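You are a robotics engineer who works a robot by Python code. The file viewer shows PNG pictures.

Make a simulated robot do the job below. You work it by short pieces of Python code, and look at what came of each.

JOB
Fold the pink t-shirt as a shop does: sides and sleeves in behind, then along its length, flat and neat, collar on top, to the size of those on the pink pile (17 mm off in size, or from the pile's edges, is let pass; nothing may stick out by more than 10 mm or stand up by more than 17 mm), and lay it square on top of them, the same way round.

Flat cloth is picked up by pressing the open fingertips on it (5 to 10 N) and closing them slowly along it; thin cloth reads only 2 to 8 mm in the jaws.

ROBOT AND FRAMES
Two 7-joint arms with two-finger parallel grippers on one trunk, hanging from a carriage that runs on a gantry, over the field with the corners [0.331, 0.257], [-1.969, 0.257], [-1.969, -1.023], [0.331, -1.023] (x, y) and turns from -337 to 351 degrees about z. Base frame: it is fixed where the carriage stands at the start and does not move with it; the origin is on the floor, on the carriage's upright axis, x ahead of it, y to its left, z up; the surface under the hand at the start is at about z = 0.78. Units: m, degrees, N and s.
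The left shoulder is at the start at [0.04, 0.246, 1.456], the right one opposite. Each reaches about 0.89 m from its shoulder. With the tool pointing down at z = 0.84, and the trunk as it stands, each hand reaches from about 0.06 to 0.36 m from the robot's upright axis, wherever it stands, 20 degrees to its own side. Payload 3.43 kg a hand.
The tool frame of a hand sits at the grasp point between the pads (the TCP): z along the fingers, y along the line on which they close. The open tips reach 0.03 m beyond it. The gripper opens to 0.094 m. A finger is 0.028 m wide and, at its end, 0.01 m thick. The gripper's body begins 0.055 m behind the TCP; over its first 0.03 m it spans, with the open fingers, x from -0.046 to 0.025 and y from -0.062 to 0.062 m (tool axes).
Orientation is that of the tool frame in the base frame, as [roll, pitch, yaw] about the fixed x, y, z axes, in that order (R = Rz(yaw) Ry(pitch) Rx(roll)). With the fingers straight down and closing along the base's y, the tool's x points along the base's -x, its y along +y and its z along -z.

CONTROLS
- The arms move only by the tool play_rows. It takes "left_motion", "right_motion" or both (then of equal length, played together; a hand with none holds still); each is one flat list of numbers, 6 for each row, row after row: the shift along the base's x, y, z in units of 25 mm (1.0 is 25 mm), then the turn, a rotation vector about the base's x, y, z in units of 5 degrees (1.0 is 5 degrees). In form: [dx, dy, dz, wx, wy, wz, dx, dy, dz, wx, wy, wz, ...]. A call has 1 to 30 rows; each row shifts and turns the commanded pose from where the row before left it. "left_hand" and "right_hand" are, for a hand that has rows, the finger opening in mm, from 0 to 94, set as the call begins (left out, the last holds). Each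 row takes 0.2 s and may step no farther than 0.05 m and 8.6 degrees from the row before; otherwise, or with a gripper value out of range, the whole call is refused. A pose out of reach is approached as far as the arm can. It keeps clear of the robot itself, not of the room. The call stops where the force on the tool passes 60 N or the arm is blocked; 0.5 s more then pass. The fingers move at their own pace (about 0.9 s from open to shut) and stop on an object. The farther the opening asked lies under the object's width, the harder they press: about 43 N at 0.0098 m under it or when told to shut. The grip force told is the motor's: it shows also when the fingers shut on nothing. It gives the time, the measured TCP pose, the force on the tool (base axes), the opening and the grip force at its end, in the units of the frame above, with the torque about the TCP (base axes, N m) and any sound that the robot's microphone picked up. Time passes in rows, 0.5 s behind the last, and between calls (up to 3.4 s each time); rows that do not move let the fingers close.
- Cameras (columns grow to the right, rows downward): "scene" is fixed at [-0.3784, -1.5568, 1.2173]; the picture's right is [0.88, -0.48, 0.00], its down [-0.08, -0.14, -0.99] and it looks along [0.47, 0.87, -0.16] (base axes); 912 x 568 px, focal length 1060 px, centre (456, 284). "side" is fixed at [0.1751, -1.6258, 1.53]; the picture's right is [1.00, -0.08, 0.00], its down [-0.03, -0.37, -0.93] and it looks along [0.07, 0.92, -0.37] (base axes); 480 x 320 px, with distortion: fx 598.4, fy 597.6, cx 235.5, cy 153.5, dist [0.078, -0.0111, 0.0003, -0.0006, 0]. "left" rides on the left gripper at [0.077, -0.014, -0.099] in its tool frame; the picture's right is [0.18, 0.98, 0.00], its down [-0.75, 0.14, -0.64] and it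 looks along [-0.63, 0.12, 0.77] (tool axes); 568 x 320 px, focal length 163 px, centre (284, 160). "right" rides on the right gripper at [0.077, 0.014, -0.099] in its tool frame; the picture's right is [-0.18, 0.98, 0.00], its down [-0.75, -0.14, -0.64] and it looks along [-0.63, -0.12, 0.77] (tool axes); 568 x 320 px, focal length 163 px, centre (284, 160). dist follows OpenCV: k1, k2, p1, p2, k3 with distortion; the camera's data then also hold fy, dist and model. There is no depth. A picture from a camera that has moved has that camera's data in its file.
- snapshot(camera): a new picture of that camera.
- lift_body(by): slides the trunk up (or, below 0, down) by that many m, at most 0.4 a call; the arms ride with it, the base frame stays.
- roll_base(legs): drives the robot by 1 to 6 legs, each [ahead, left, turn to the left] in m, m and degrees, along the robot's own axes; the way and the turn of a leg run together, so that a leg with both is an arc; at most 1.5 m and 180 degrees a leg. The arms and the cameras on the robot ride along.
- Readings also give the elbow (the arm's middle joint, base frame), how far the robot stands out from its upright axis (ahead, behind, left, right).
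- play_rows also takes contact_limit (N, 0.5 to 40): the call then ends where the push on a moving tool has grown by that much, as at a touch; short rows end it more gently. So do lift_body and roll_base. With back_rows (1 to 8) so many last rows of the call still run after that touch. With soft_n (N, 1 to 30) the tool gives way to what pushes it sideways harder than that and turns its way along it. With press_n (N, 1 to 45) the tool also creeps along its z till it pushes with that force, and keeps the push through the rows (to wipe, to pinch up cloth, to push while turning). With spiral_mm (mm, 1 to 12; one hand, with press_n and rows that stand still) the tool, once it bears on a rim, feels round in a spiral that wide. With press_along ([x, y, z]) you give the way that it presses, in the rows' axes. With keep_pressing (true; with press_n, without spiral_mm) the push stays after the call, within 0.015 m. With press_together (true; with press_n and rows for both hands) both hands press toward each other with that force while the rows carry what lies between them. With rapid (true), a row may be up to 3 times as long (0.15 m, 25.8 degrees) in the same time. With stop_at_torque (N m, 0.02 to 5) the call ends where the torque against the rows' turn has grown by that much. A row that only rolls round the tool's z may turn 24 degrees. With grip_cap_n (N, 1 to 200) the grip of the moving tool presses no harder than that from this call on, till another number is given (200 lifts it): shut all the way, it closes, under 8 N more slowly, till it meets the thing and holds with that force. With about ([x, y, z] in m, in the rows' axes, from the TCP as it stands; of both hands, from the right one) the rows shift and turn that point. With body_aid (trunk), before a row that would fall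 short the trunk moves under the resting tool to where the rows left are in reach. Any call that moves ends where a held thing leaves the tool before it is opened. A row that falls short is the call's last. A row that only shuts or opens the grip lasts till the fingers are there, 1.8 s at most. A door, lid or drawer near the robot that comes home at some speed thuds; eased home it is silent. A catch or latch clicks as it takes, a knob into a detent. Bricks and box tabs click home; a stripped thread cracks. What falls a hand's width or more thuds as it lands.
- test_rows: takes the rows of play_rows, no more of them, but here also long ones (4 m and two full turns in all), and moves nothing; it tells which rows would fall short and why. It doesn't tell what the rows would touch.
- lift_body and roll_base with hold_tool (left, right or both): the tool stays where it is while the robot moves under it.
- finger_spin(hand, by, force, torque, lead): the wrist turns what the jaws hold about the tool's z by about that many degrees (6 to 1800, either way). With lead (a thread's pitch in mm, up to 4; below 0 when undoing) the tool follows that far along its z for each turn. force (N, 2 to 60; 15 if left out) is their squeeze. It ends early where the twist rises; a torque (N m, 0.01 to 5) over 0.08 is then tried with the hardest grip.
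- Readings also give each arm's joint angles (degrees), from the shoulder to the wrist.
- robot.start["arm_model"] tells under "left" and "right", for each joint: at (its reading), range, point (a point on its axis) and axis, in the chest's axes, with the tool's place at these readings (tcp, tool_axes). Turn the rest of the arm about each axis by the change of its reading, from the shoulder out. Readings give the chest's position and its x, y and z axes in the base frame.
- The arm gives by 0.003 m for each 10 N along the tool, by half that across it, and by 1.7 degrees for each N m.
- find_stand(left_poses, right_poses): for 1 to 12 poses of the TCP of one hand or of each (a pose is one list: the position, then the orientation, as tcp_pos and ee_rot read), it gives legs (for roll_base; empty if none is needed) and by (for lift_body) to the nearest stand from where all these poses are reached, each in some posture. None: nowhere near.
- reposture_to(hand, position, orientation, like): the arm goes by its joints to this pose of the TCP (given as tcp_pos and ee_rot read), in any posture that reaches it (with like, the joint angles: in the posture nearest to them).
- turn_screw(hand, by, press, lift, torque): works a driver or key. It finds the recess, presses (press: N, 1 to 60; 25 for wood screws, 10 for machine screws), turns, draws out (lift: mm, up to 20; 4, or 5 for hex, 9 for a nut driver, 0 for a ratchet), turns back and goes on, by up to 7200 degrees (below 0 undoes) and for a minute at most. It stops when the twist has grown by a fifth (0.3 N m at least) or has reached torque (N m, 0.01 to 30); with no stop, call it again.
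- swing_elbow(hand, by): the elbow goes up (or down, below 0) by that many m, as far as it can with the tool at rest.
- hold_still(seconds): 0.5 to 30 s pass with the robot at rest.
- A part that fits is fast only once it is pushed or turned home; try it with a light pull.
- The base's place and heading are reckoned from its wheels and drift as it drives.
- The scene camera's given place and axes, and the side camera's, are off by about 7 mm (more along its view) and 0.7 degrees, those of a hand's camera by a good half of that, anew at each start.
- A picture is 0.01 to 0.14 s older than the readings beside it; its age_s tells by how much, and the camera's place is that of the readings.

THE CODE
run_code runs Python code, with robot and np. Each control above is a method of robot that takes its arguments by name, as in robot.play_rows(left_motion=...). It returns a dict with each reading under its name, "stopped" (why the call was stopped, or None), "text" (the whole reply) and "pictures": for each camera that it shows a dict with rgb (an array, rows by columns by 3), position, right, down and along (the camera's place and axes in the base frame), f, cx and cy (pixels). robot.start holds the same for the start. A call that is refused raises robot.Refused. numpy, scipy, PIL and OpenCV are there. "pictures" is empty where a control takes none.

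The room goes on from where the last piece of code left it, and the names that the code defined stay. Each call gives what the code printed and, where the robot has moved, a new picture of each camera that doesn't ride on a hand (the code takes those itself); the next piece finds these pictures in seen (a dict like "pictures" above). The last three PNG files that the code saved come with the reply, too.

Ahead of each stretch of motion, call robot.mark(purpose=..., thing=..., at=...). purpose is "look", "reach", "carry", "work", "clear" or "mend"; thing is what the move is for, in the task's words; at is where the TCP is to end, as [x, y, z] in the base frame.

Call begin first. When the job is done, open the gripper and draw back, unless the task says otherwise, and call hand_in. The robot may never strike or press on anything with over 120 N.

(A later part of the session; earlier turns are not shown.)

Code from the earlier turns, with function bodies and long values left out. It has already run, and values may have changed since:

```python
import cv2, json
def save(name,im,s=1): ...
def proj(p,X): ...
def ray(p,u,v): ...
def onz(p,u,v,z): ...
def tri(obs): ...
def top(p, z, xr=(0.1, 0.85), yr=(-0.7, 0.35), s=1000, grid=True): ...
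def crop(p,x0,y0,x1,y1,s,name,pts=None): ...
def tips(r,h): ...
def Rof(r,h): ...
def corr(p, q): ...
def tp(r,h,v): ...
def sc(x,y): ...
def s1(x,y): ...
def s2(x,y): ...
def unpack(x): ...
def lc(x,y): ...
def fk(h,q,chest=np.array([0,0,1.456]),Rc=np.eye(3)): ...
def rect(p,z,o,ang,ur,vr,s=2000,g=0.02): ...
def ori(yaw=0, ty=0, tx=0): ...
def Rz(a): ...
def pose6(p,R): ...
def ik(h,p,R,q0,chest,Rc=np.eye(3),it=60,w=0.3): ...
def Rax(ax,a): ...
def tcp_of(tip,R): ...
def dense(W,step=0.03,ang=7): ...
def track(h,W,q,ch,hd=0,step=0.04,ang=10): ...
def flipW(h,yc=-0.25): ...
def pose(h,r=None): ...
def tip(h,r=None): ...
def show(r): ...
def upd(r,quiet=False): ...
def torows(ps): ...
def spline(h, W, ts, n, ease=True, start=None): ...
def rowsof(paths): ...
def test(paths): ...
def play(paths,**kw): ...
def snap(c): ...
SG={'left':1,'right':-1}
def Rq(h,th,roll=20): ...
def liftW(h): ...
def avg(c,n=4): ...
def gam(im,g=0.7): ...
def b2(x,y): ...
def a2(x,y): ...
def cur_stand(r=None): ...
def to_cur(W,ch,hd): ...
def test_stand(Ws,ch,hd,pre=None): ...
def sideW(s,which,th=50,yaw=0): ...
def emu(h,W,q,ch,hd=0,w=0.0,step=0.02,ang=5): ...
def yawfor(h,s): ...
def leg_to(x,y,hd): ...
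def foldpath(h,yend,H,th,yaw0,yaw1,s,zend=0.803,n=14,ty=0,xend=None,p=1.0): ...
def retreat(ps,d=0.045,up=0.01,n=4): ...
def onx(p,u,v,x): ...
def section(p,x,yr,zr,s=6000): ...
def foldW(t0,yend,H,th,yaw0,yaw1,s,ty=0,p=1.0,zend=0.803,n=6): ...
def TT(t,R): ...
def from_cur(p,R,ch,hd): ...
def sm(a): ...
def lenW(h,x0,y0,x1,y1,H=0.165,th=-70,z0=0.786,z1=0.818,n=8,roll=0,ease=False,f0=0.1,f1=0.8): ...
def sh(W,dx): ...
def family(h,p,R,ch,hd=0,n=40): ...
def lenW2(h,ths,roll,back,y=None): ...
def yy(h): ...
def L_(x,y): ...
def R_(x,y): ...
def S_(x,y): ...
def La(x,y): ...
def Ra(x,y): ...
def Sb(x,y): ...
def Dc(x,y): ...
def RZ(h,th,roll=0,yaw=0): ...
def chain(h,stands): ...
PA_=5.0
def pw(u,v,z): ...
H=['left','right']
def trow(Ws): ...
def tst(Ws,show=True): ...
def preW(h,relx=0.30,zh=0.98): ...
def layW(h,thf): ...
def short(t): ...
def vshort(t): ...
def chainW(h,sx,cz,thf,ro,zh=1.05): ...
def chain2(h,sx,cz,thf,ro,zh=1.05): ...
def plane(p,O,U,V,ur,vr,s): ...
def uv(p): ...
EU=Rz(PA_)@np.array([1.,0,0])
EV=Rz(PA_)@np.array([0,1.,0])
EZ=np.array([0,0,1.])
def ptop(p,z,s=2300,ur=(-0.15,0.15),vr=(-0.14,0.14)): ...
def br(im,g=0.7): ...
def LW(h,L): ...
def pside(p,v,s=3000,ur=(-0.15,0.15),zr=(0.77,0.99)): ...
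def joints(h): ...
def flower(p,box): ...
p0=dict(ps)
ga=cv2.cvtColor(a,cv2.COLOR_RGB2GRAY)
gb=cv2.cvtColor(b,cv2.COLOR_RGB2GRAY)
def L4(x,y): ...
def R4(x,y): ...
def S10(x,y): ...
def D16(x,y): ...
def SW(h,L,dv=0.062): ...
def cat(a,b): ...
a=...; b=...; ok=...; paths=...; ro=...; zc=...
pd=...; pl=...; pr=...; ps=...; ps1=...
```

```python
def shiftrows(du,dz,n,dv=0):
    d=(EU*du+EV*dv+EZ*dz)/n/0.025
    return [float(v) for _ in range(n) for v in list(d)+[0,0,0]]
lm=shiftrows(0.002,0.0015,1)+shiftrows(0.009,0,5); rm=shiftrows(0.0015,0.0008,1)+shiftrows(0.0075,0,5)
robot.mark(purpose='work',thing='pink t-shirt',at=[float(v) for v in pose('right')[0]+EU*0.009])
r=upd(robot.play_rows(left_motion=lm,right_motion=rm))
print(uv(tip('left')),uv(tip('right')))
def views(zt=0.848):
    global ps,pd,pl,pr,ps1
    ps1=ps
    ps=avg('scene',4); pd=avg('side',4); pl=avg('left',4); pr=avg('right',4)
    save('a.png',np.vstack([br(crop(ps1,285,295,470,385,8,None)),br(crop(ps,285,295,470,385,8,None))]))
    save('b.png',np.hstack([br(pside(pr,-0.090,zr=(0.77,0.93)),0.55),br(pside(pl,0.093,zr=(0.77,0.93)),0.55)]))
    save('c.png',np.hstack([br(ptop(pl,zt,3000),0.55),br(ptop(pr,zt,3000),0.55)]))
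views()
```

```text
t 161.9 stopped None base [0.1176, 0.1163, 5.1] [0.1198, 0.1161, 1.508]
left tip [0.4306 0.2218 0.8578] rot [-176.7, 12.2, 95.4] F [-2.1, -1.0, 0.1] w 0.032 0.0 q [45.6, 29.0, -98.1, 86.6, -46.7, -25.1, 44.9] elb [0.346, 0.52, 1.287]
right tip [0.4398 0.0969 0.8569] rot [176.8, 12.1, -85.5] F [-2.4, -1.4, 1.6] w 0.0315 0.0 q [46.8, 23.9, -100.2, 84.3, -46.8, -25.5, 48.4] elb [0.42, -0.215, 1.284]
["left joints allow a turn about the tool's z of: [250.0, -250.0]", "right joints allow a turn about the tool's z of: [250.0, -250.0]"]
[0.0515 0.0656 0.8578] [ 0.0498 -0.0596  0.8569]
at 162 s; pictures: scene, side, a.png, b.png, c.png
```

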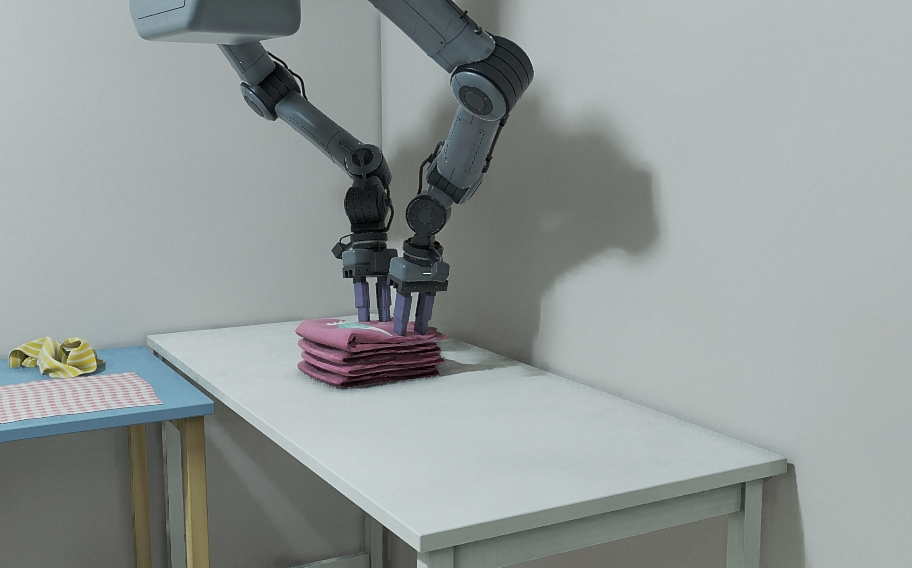

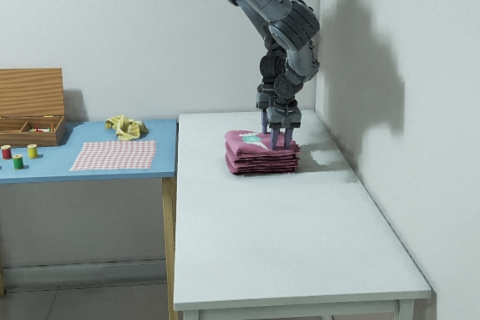

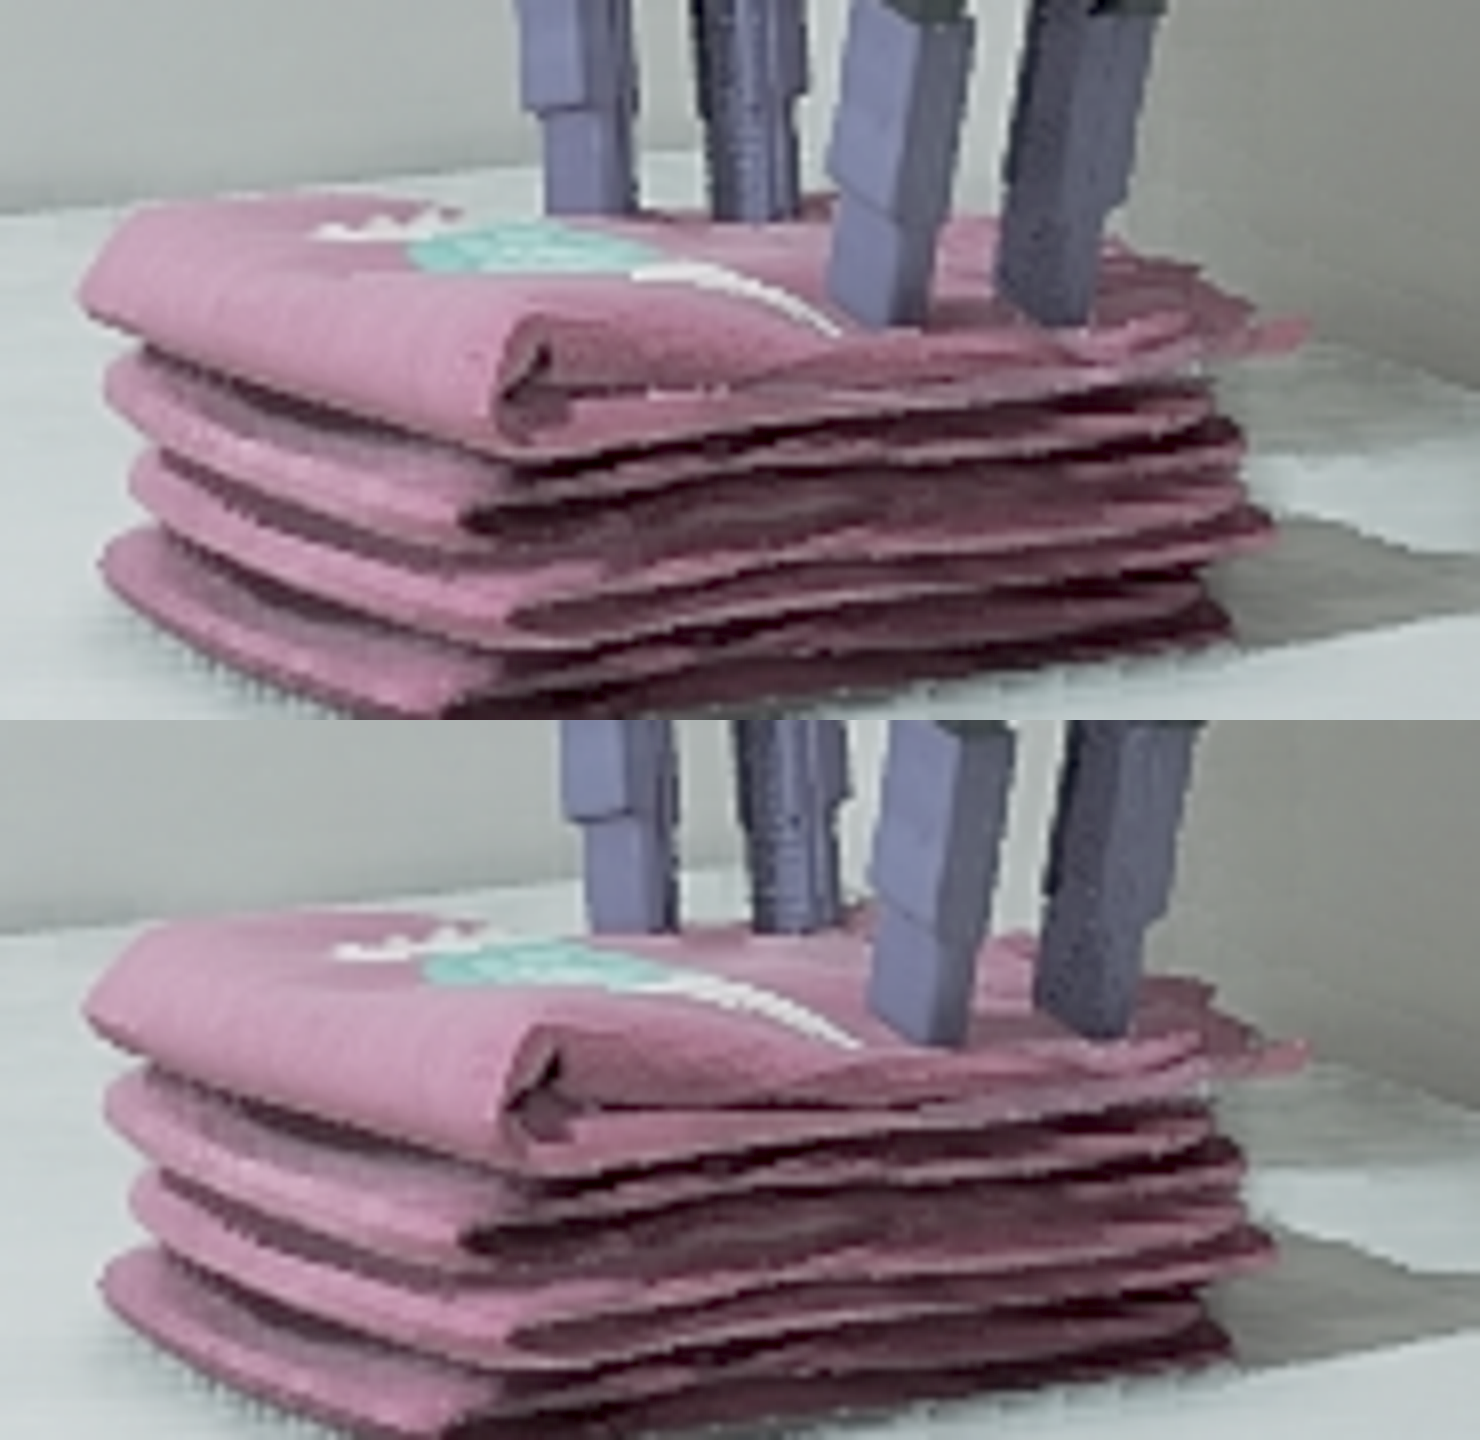

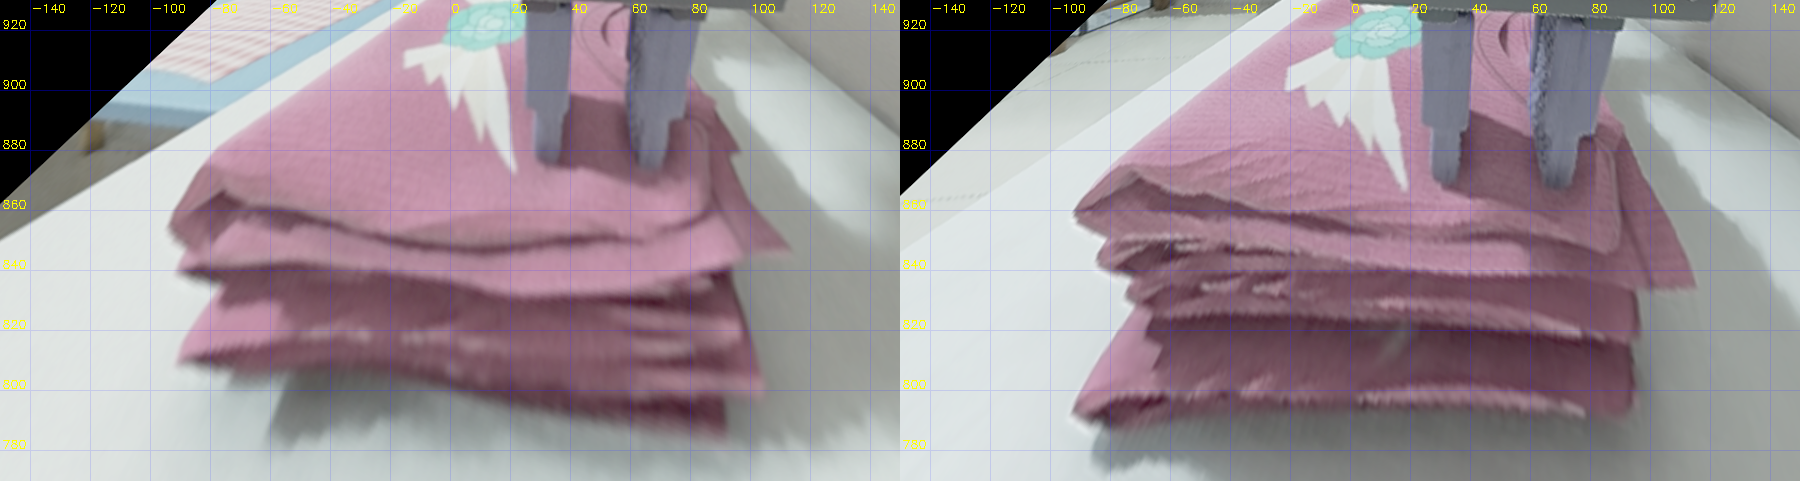

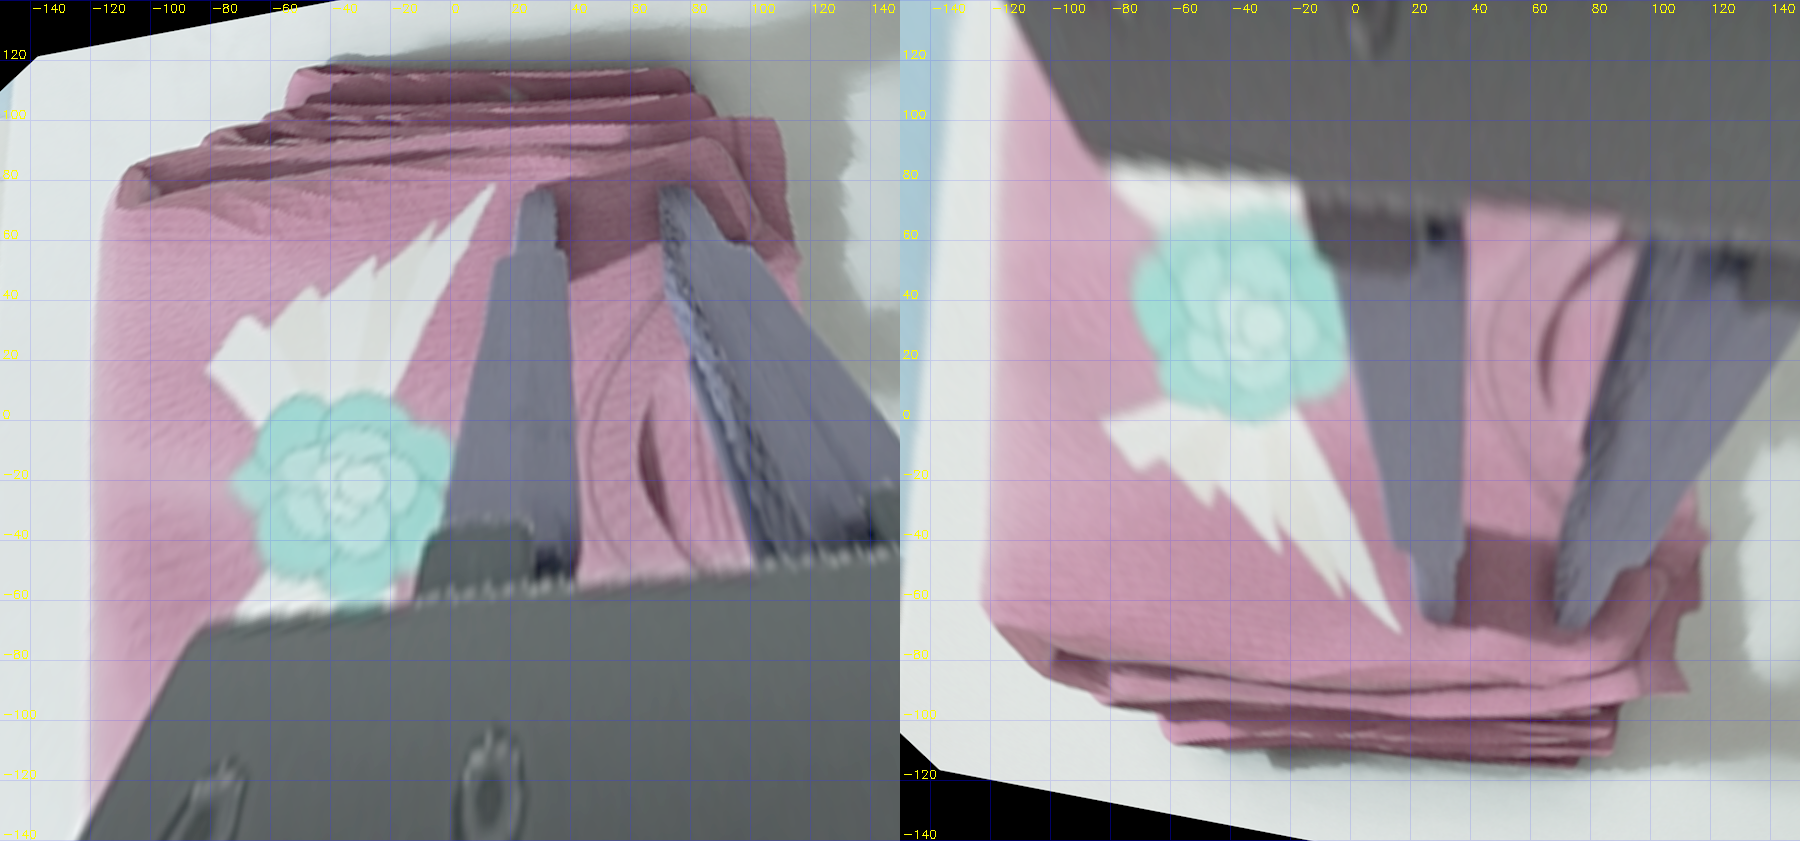

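```python
pl=avg('left',8); pr=avg('right',8); ps=avg('scene',8); pd=avg('side',8)
def st(im,lo=20,hi=170,g=0.8): return (255*np.clip((im.astype(float)-lo)/(hi-lo),0,1)**g).astype(np.uint8)
save('a.png',np.hstack([st(crop(pl,280,60,420,200,6.5,None)),st(crop(pr,150,70,290,210,6.5,None))]))
save('b.png',np.vstack([st(crop(ps,360,305,460,355,14,None),20,230,1),st(crop(pd,255,125,310,156,25.46,None),20,230,1)[:,:1400]]))
print(uv(pl['position']),uv(pr['position']))
```

```text
[0.04   0.1691 0.9674] [ 0.0418 -0.1649  0.9679]
at 162 s; pictures: a.png, b.png
```

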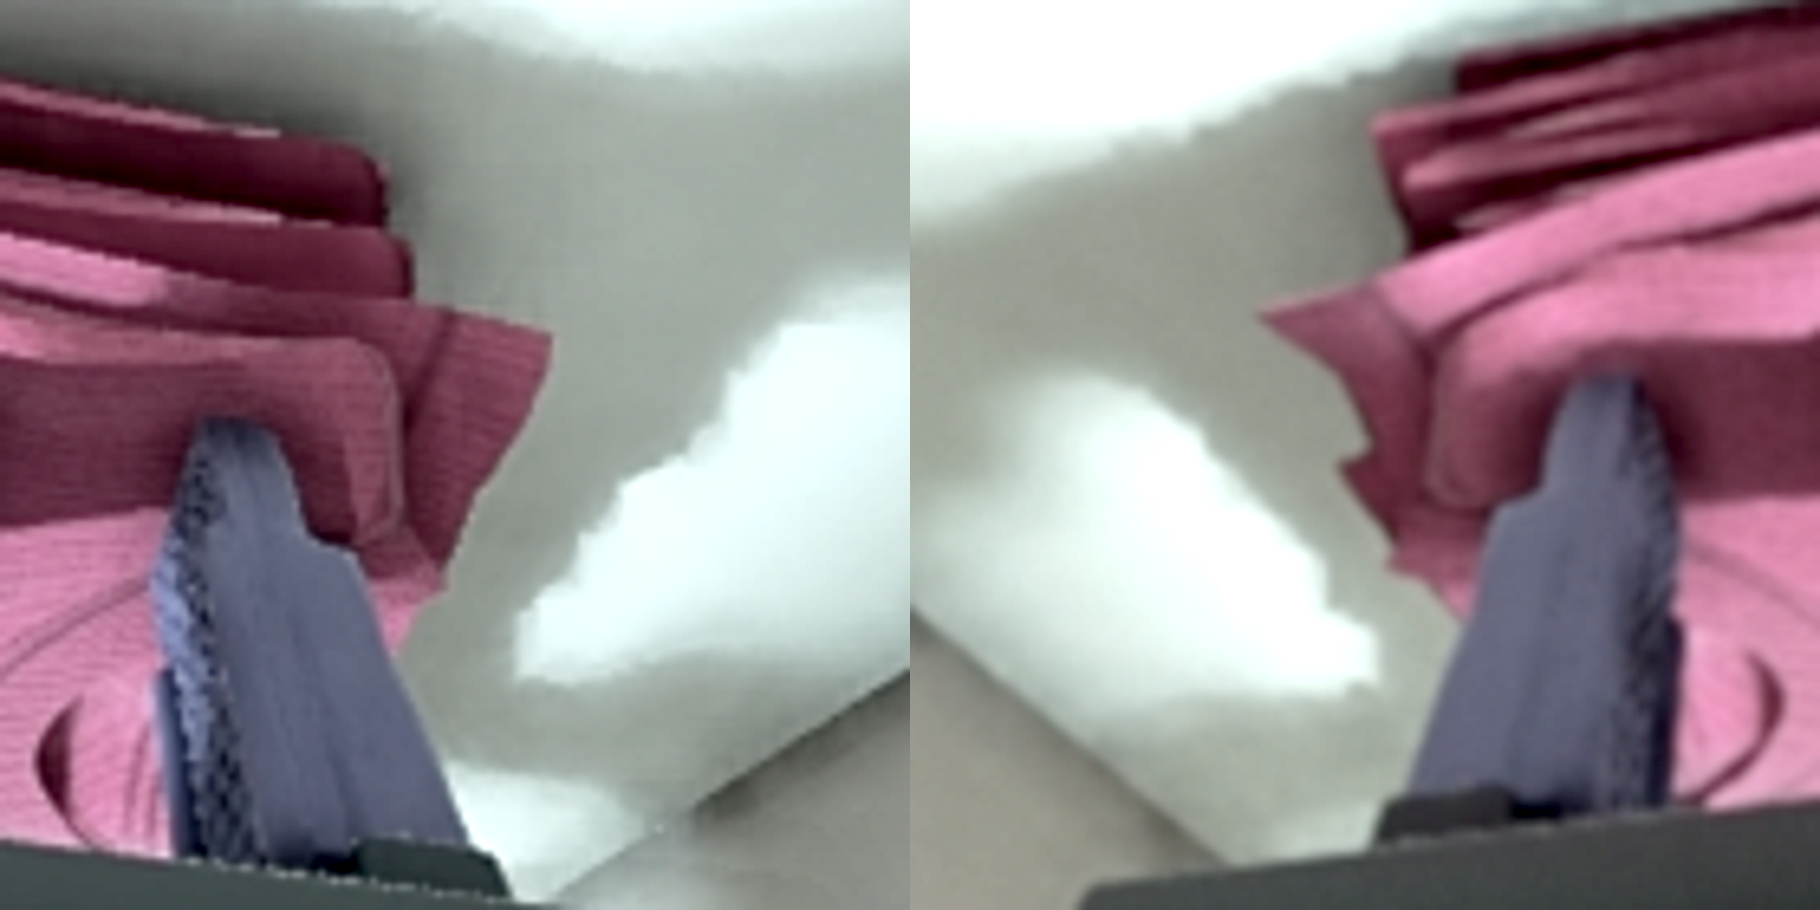

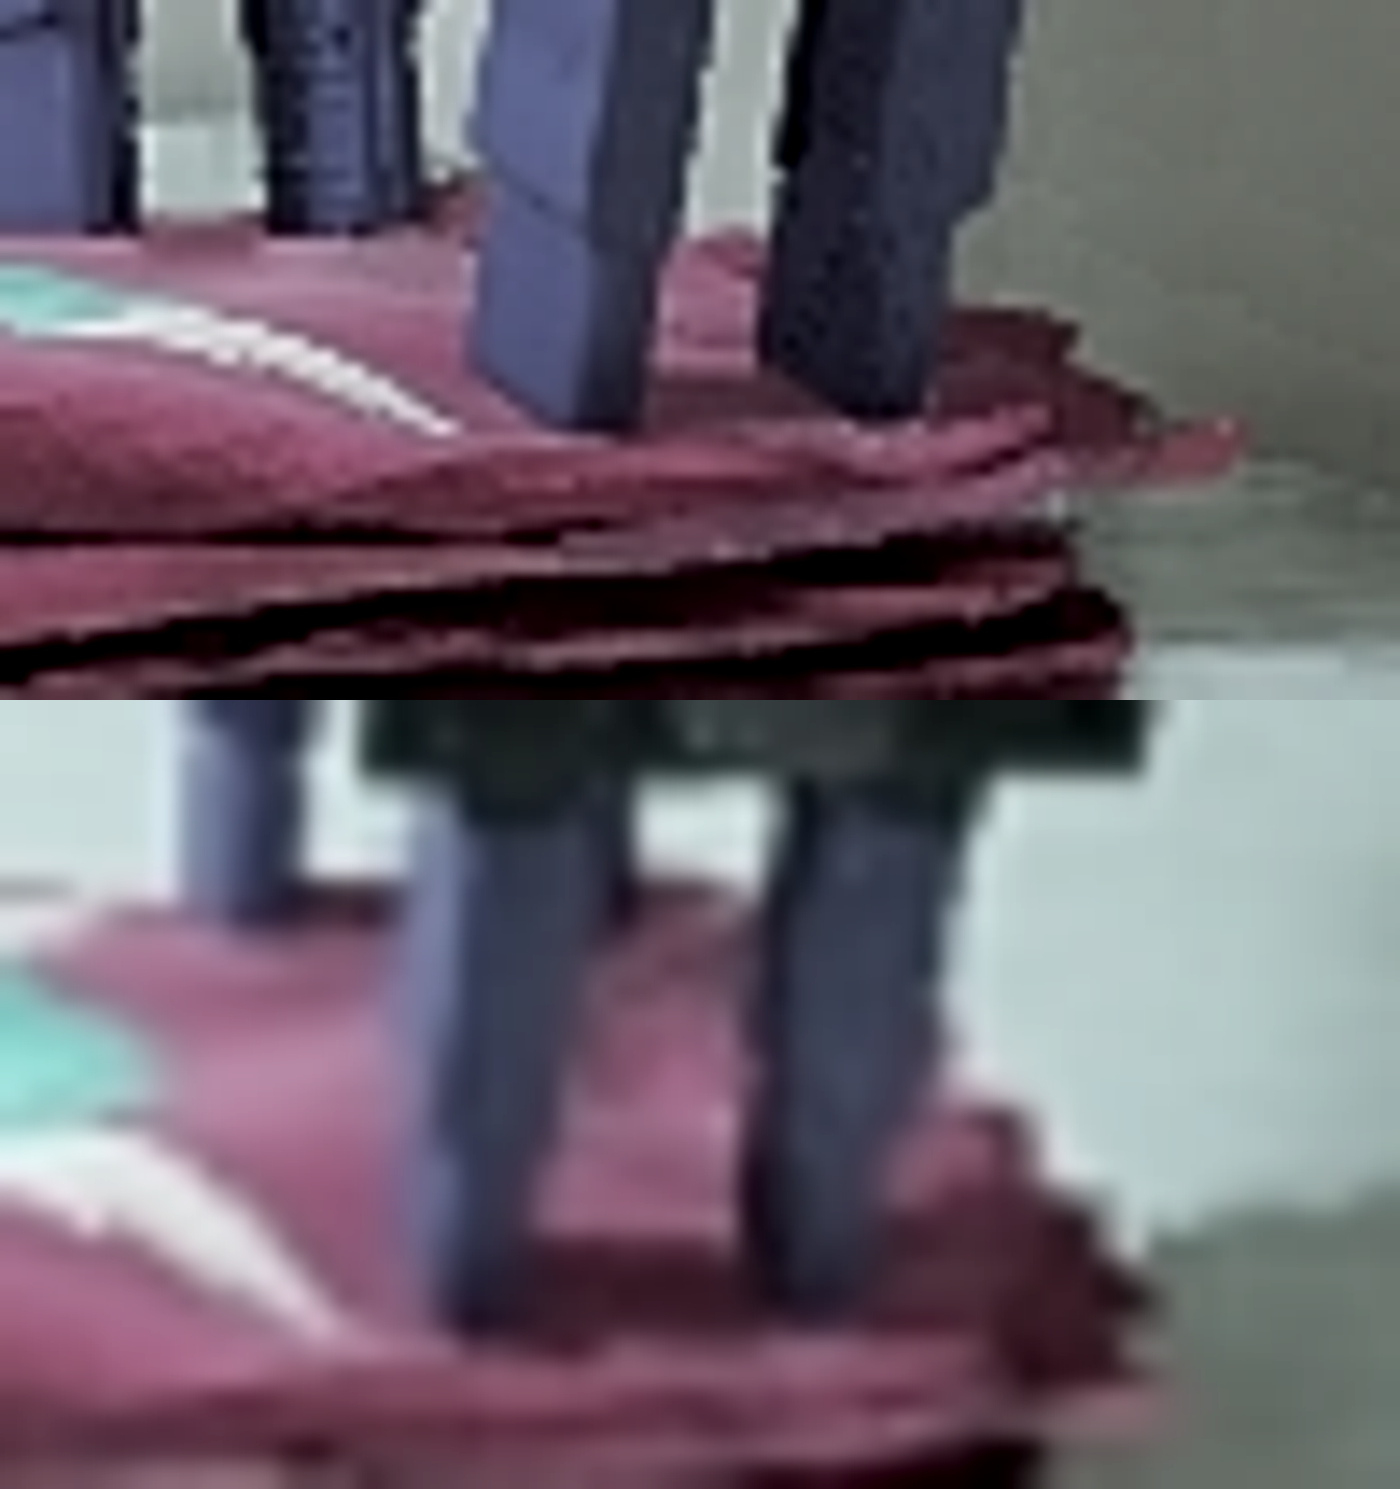

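```python
for n,p,u,v,zs in [('L tip',pl,348.5,150.5,(0.852,0.858)),('L hem',pl,365.1,111.8,(0.84,0.846)),('L sh',pl,339.2,113.8,(0.85,0.856)),
                   ('R tip',pr,223.5,157.7,(0.854,0.86)),('R hem',pr,203.5,118.5,(0.844,0.85)),('R sh',pr,232.3,123.1,(0.854,0.86)),('R hem2',pr,215.8,142,(0.844,0.85))]:
    print(n,[uv(onz(p,u,v,z)).tolist() for z in zs])
for n,o in [('R tip',[(pr,223.5,157.7),(ps,437,328)]),('R sh',[(pr,232.3,123.1),(ps,434.9,334.3)]),('R hem',[(pr,203.5,118.5),(ps,449.1,335.6)])]:
    X,e=tri(o); print(n,uv(X),e)
```

```text
L tip [[0.1145, 0.0581, 0.852], [0.1106, 0.0639, 0.858]]
L hem [[0.1125, 0.0959, 0.84], [0.1091, 0.0994, 0.846]]
L sh [[0.088, 0.0951, 0.85], [0.0855, 0.0989, 0.856]]
R tip [[0.1165, -0.045, 0.854], [0.1126, -0.0513, 0.86]]
R hem [[0.1153, -0.0881, 0.844], [0.1117, -0.0918, 0.85]]
R sh [[0.0895, -0.0844, 0.854], [0.0869, -0.0886, 0.86]]
R hem2 [[0.1192, -0.0593, 0.844], [0.1154, -0.0644, 0.85]]
R tip [ 0.1158 -0.0466  0.8554] [array([-0.2, -0. ]), array([-0.1, -0. ])]
R sh [ 0.0891 -0.083   0.8528] [array([1.2, 0.3]), array([0.6, 0. ])]
R hem [ 0.1122 -0.0914  0.8493] [array([-0.1, -0. ]), array([-0.,  0.])]
at 162 s; pictures: none, as the robot has not moved
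```

```python
lm=shiftrows(0,-0.0045,2)+shiftrows(0.006,0,4); rm=shiftrows(0,-0.004,2)+shiftrows(0.006,0,4)
robot.mark(purpose='work',thing='pink t-shirt',at=[float(v) for v in pose('right')[0]+EU*0.006-EZ*0.004])
r=upd(robot.play_rows(left_motion=lm,right_motion=rm))
print(uv(tip('left')),uv(tip('right')))
views()
save('c.png',np.hstack([st(crop(pl,280,60,420,200,6.5,None)),st(crop(pr,150,70,290,210,6.5,None))]))
```

```text
t 163.6 stopped None base [0.1176, 0.1163, 5.1] [0.1195, 0.1161, 1.508]
left tip [0.4353 0.2216 0.8544] rot [-176.6, 12.2, 95.4] F [-3.8, -1.5, 5.1] w 0.0318 0.1 q [45.7, 28.3, -97.9, 85.0, -46.7, -24.3, 44.3] elb [0.348, 0.516, 1.286]
right tip [0.4442 0.0977 0.8535] rot [176.6, 12.1, -85.6] F [-3.9, -0.6, 4.3] w 0.0315 0.1 q [46.8, 23.3, -100.0, 82.7, -46.9, -24.6, 47.7] elb [0.421, -0.211, 1.283]
["left joints allow a turn about the tool's z of: [240.0, -250.0]", "right joints allow a turn about the tool's z of: [250.0, -250.0]"]
[0.0562 0.065  0.8544] [ 0.0543 -0.0592  0.8535]
at 164 s; pictures: scene, side, a.png, b.png, c.png
```

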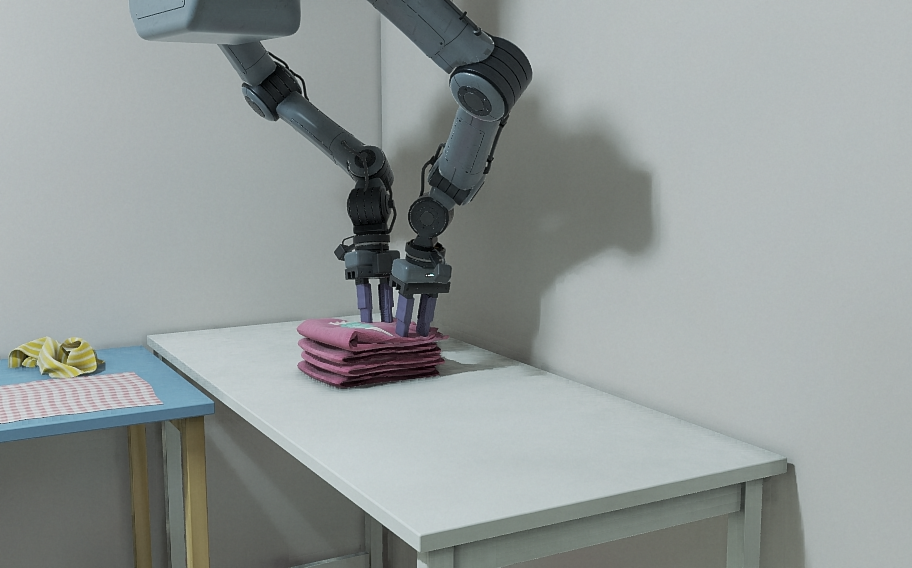

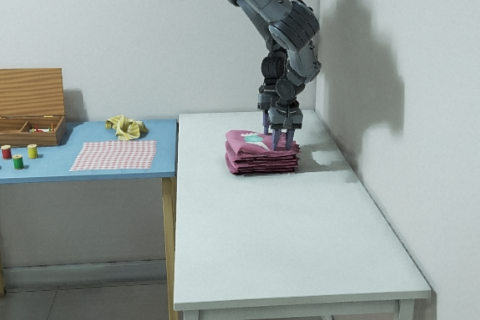

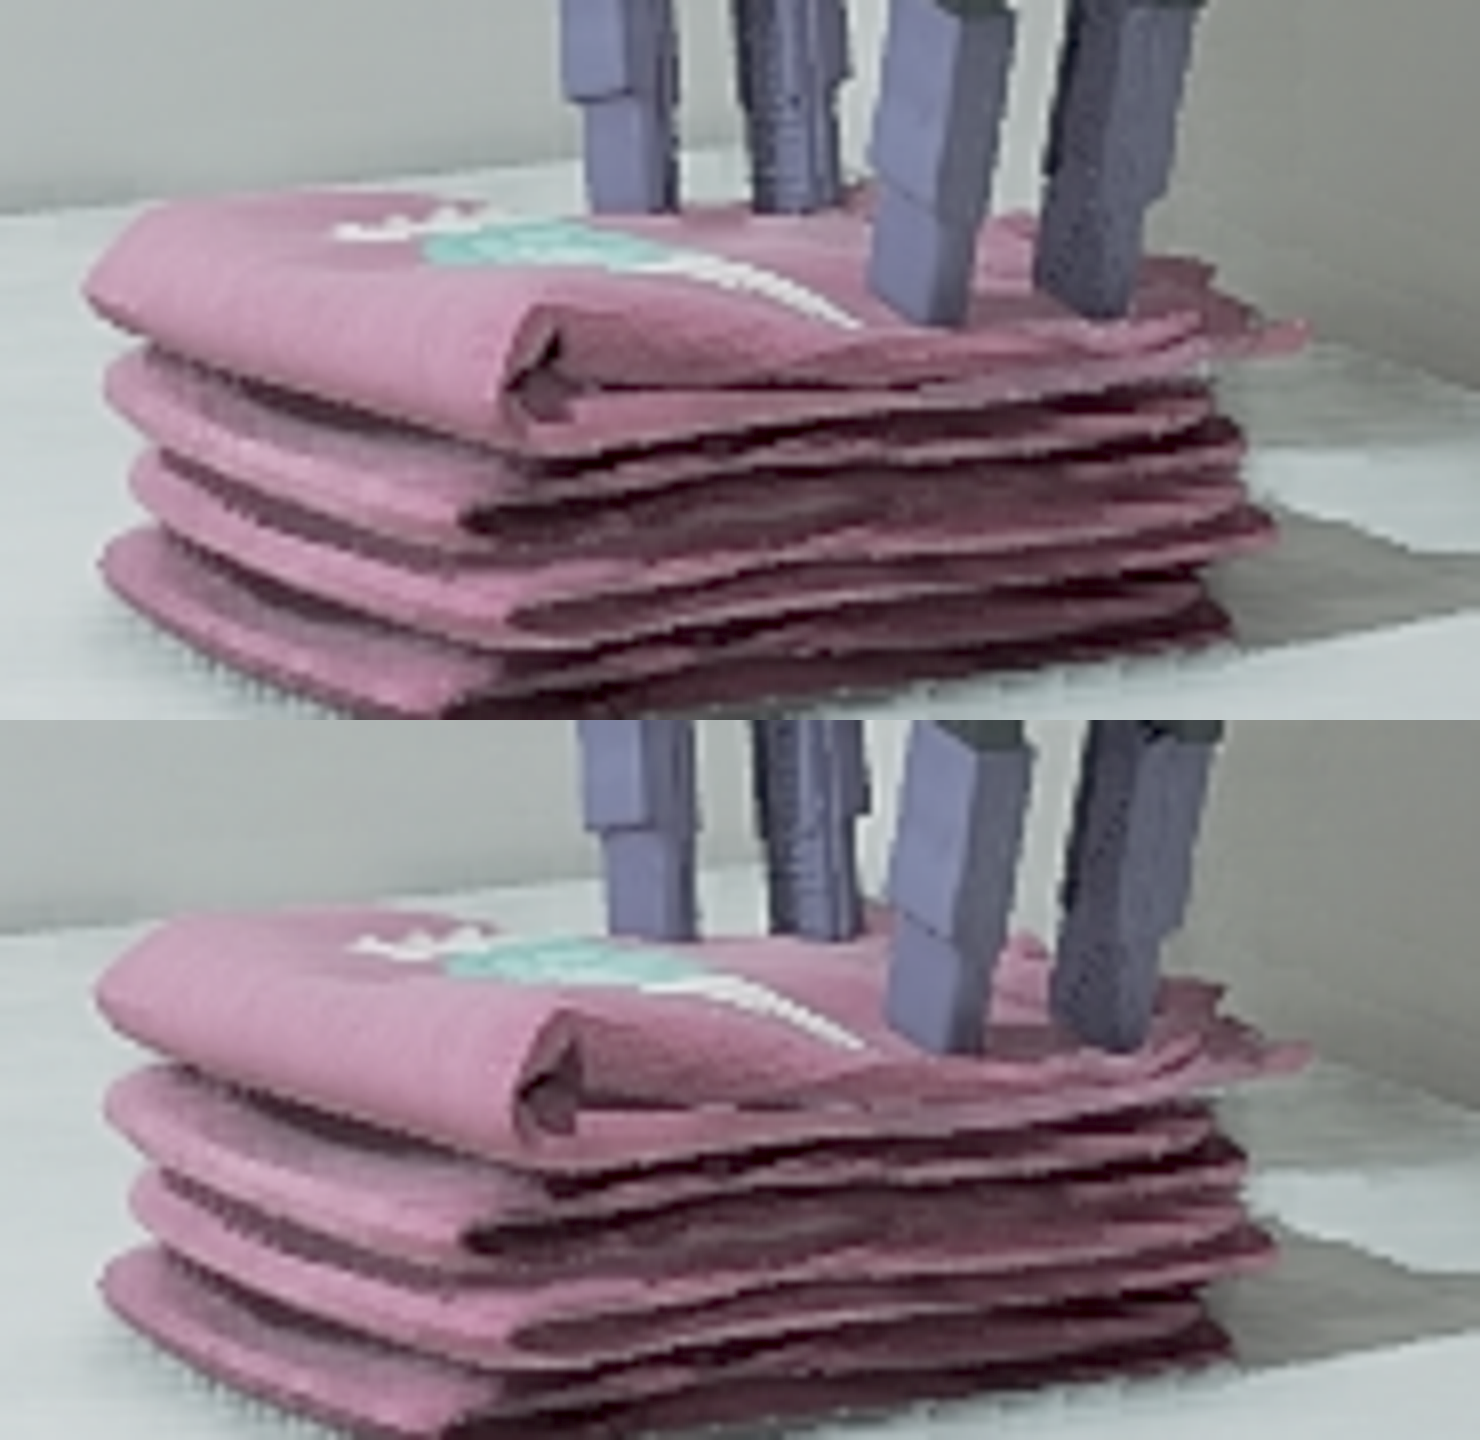

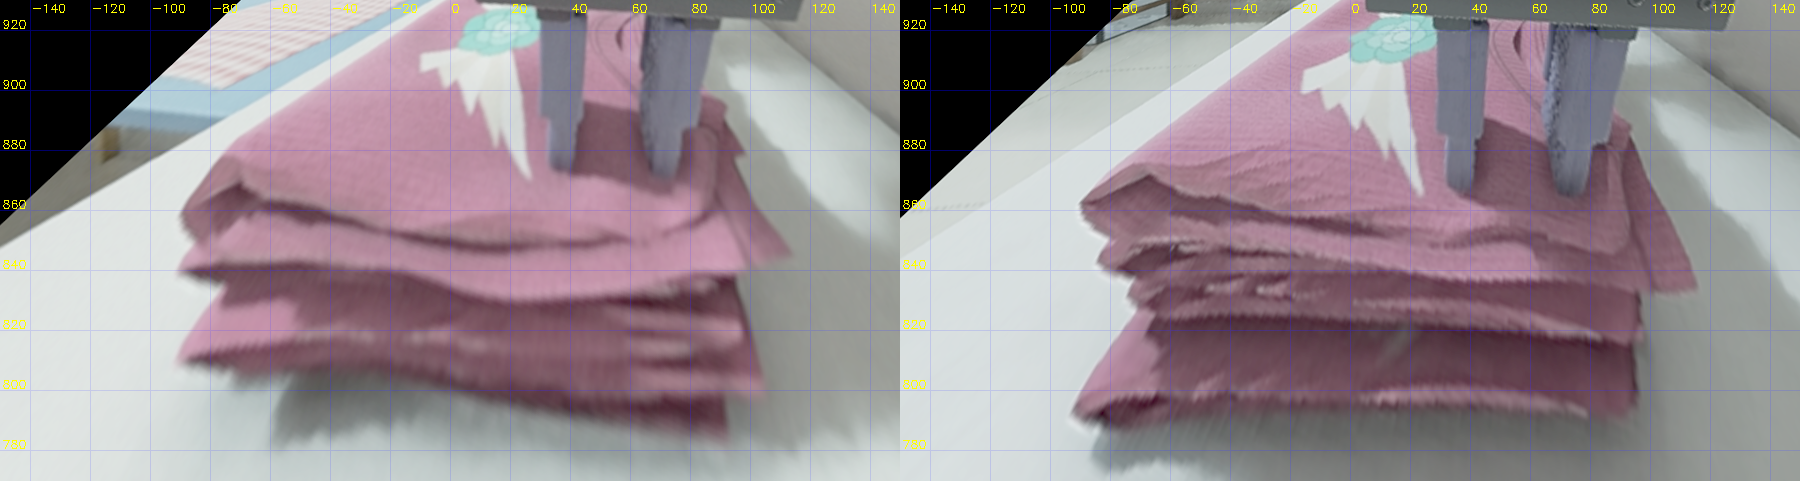

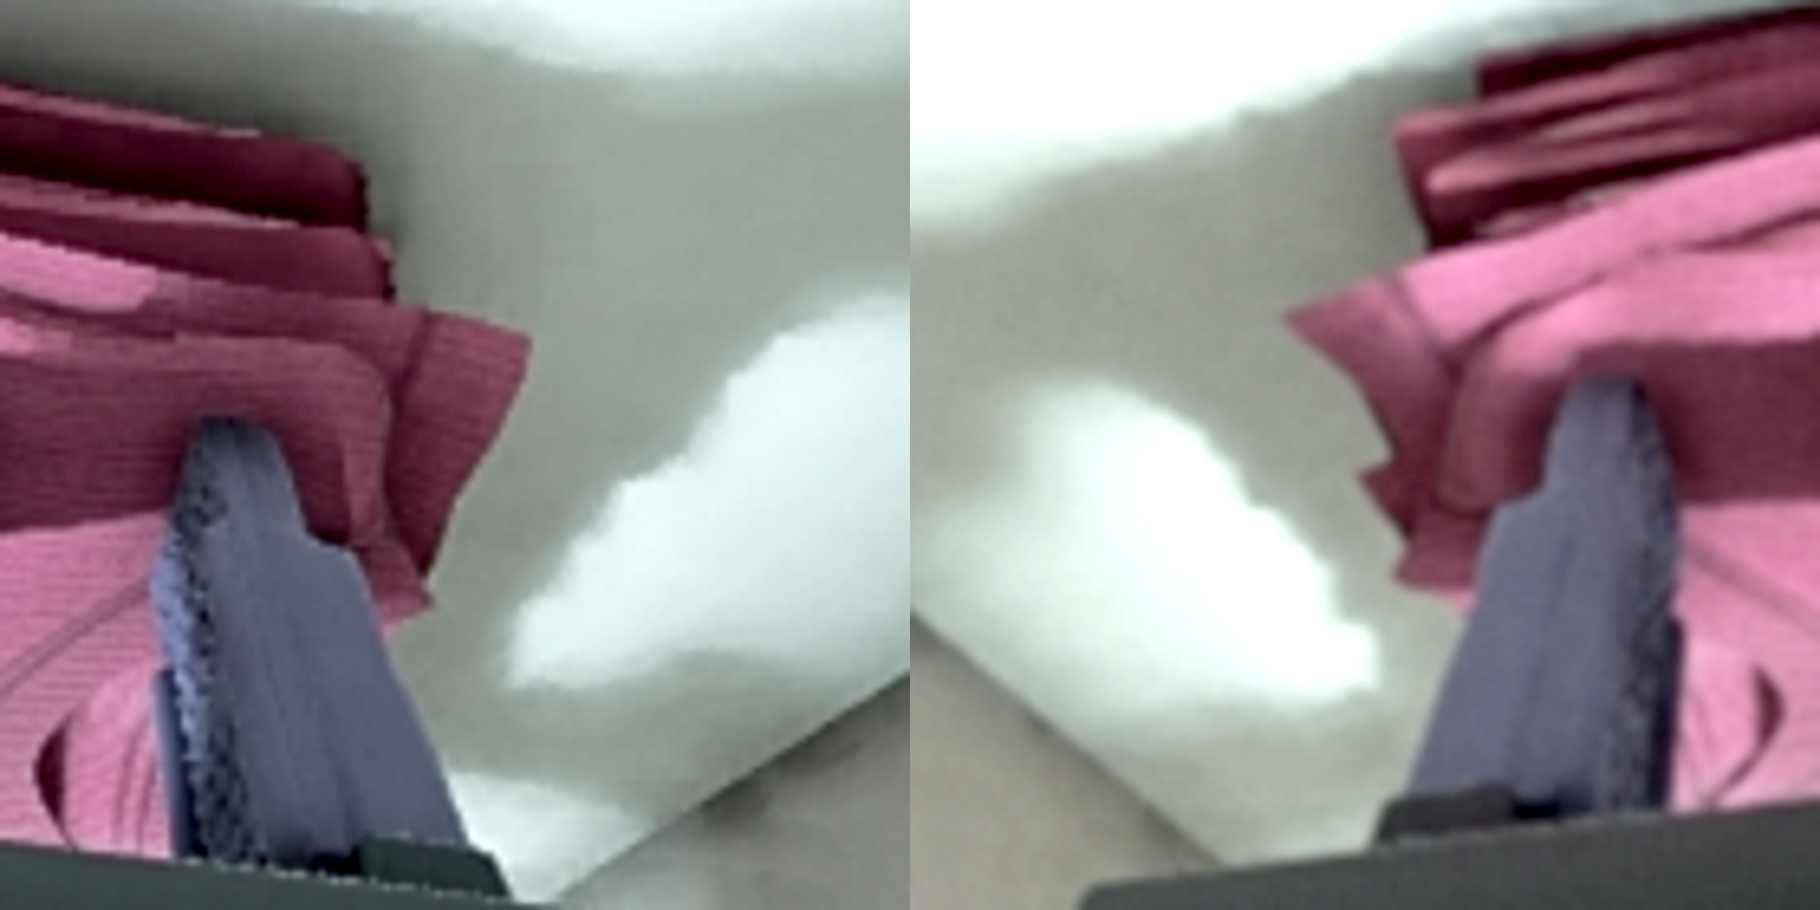

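```python
pl=avg('left',8); pr=avg('right',8); ps=avg('scene',8); pd=avg('side',8)
ur=(0.0,0.15); vr=(-0.11,0.11)
save('a.png',np.hstack([st(ptop(pl,0.854,4500,ur,vr),40,230,1),st(ptop(pr,0.854,4500,ur,vr),40,230,1)]))
save('b.png',np.hstack([br(pside(ps,-0.090,zr=(0.80,0.91),s=3000)),br(pside(pd,-0.090,zr=(0.80,0.91),s=3000))]))
fl=[(p,)+flower(p,b)[:2] for p,b in [(ps,(320,315,385,340)),(pd,(232,130,268,150))]]
print(uv(onz(*fl[1],0.866)),uv(onz(*fl[0],0.866)))
```

```text
[-0.0169  0.0127  0.866 ] [-0.0158  0.015   0.866 ]
at 164 s; pictures: a.png, b.png
```

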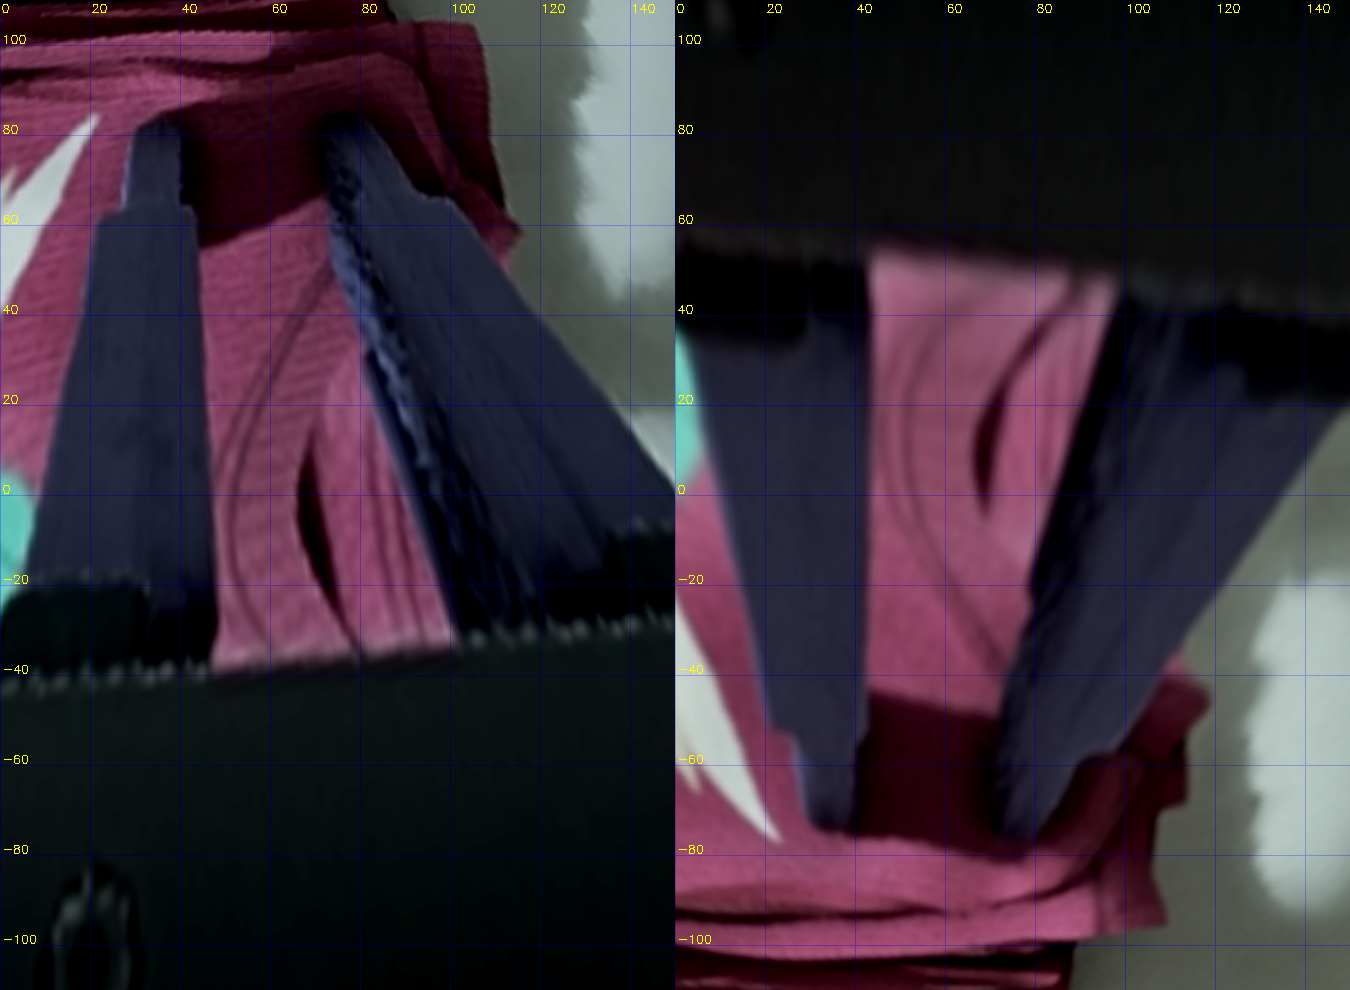

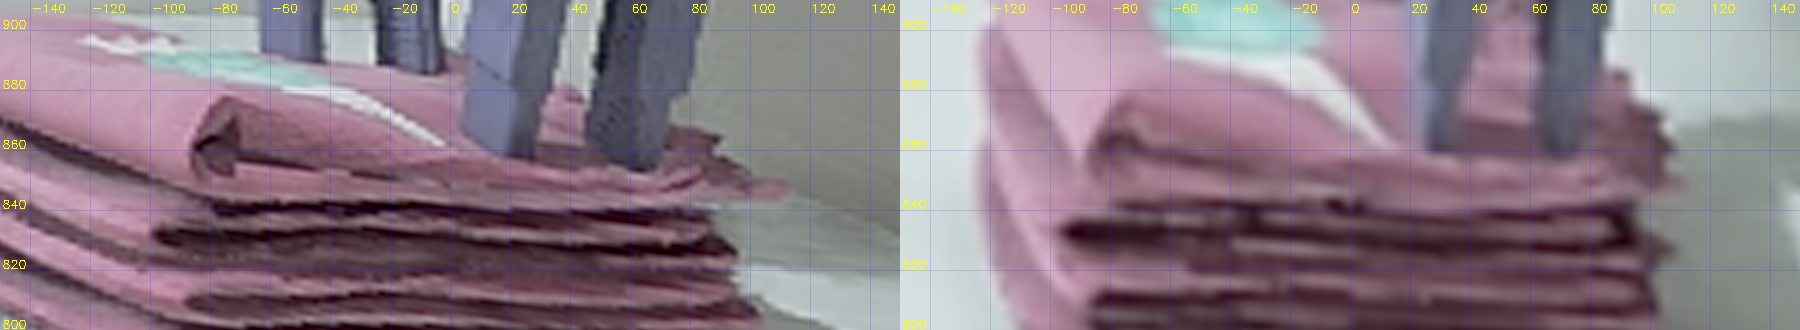

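```python
paths={h:spline(h,[(tip(h)+EZ*0.040,pose(h)[1])],[1],6) for h in H}
if test(paths):
    robot.mark(purpose='clear',thing='pink t-shirt',at=[float(v) for v in paths['right'][-1][0]])
    r=play(paths)
    print(uv(tip('left')),uv(tip('right')))
    views(0.854)
    save('b.png',np.vstack([np.hstack([br(pside(ps,-0.090,zr=(0.80,0.91))),br(pside(pd,-0.090,zr=(0.80,0.91)))]),np.hstack([br(pside(pr,-0.090,zr=(0.80,0.91)),0.55),br(pside(pl,0.093,zr=(0.80,0.91)),0.55)])]))
    fl=[(p,)+flower(p,b)[:2] for p,b in [(ps,(320,315,385,340)),(pd,(232,130,268,150))]]
    print(uv(onz(*fl[1],0.866)),uv(onz(*fl[0],0.866)))
```

```text
every row is in reach
t 165.9 stopped None base [0.1176, 0.1163, 5.1] [0.1198, 0.1161, 1.5076]
left tip [0.4369 0.2218 0.8931] rot [-176.8, 12.2, 95.4] F [1.1, -1.4, -0.9] w 0.032 0.2 q [48.9, 30.9, -97.3, 92.5, -51.3, -25.6, 49.8] elb [0.354, 0.531, 1.303]
right tip [0.4457 0.0978 0.8924] rot [176.8, 12.1, -85.5] F [0.3, -0.6, 1.2] w 0.0315 0.1 q [50.0, 25.8, -98.9, 90.3, -51.6, -26.1, 53.2] elb [0.431, -0.224, 1.299]
["left joints allow a turn about the tool's z of: [250.0, -250.0]", "right joints allow a turn about the tool's z of: [250.0, -250.0]"]
[0.0578 0.065  0.8931] [ 0.0558 -0.0593  0.8924]
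[-0.0228  0.0084  0.866 ] [-0.0222  0.0126  0.866 ]
at 166 s; pictures: scene, side, a.png, c.png, b.png
```

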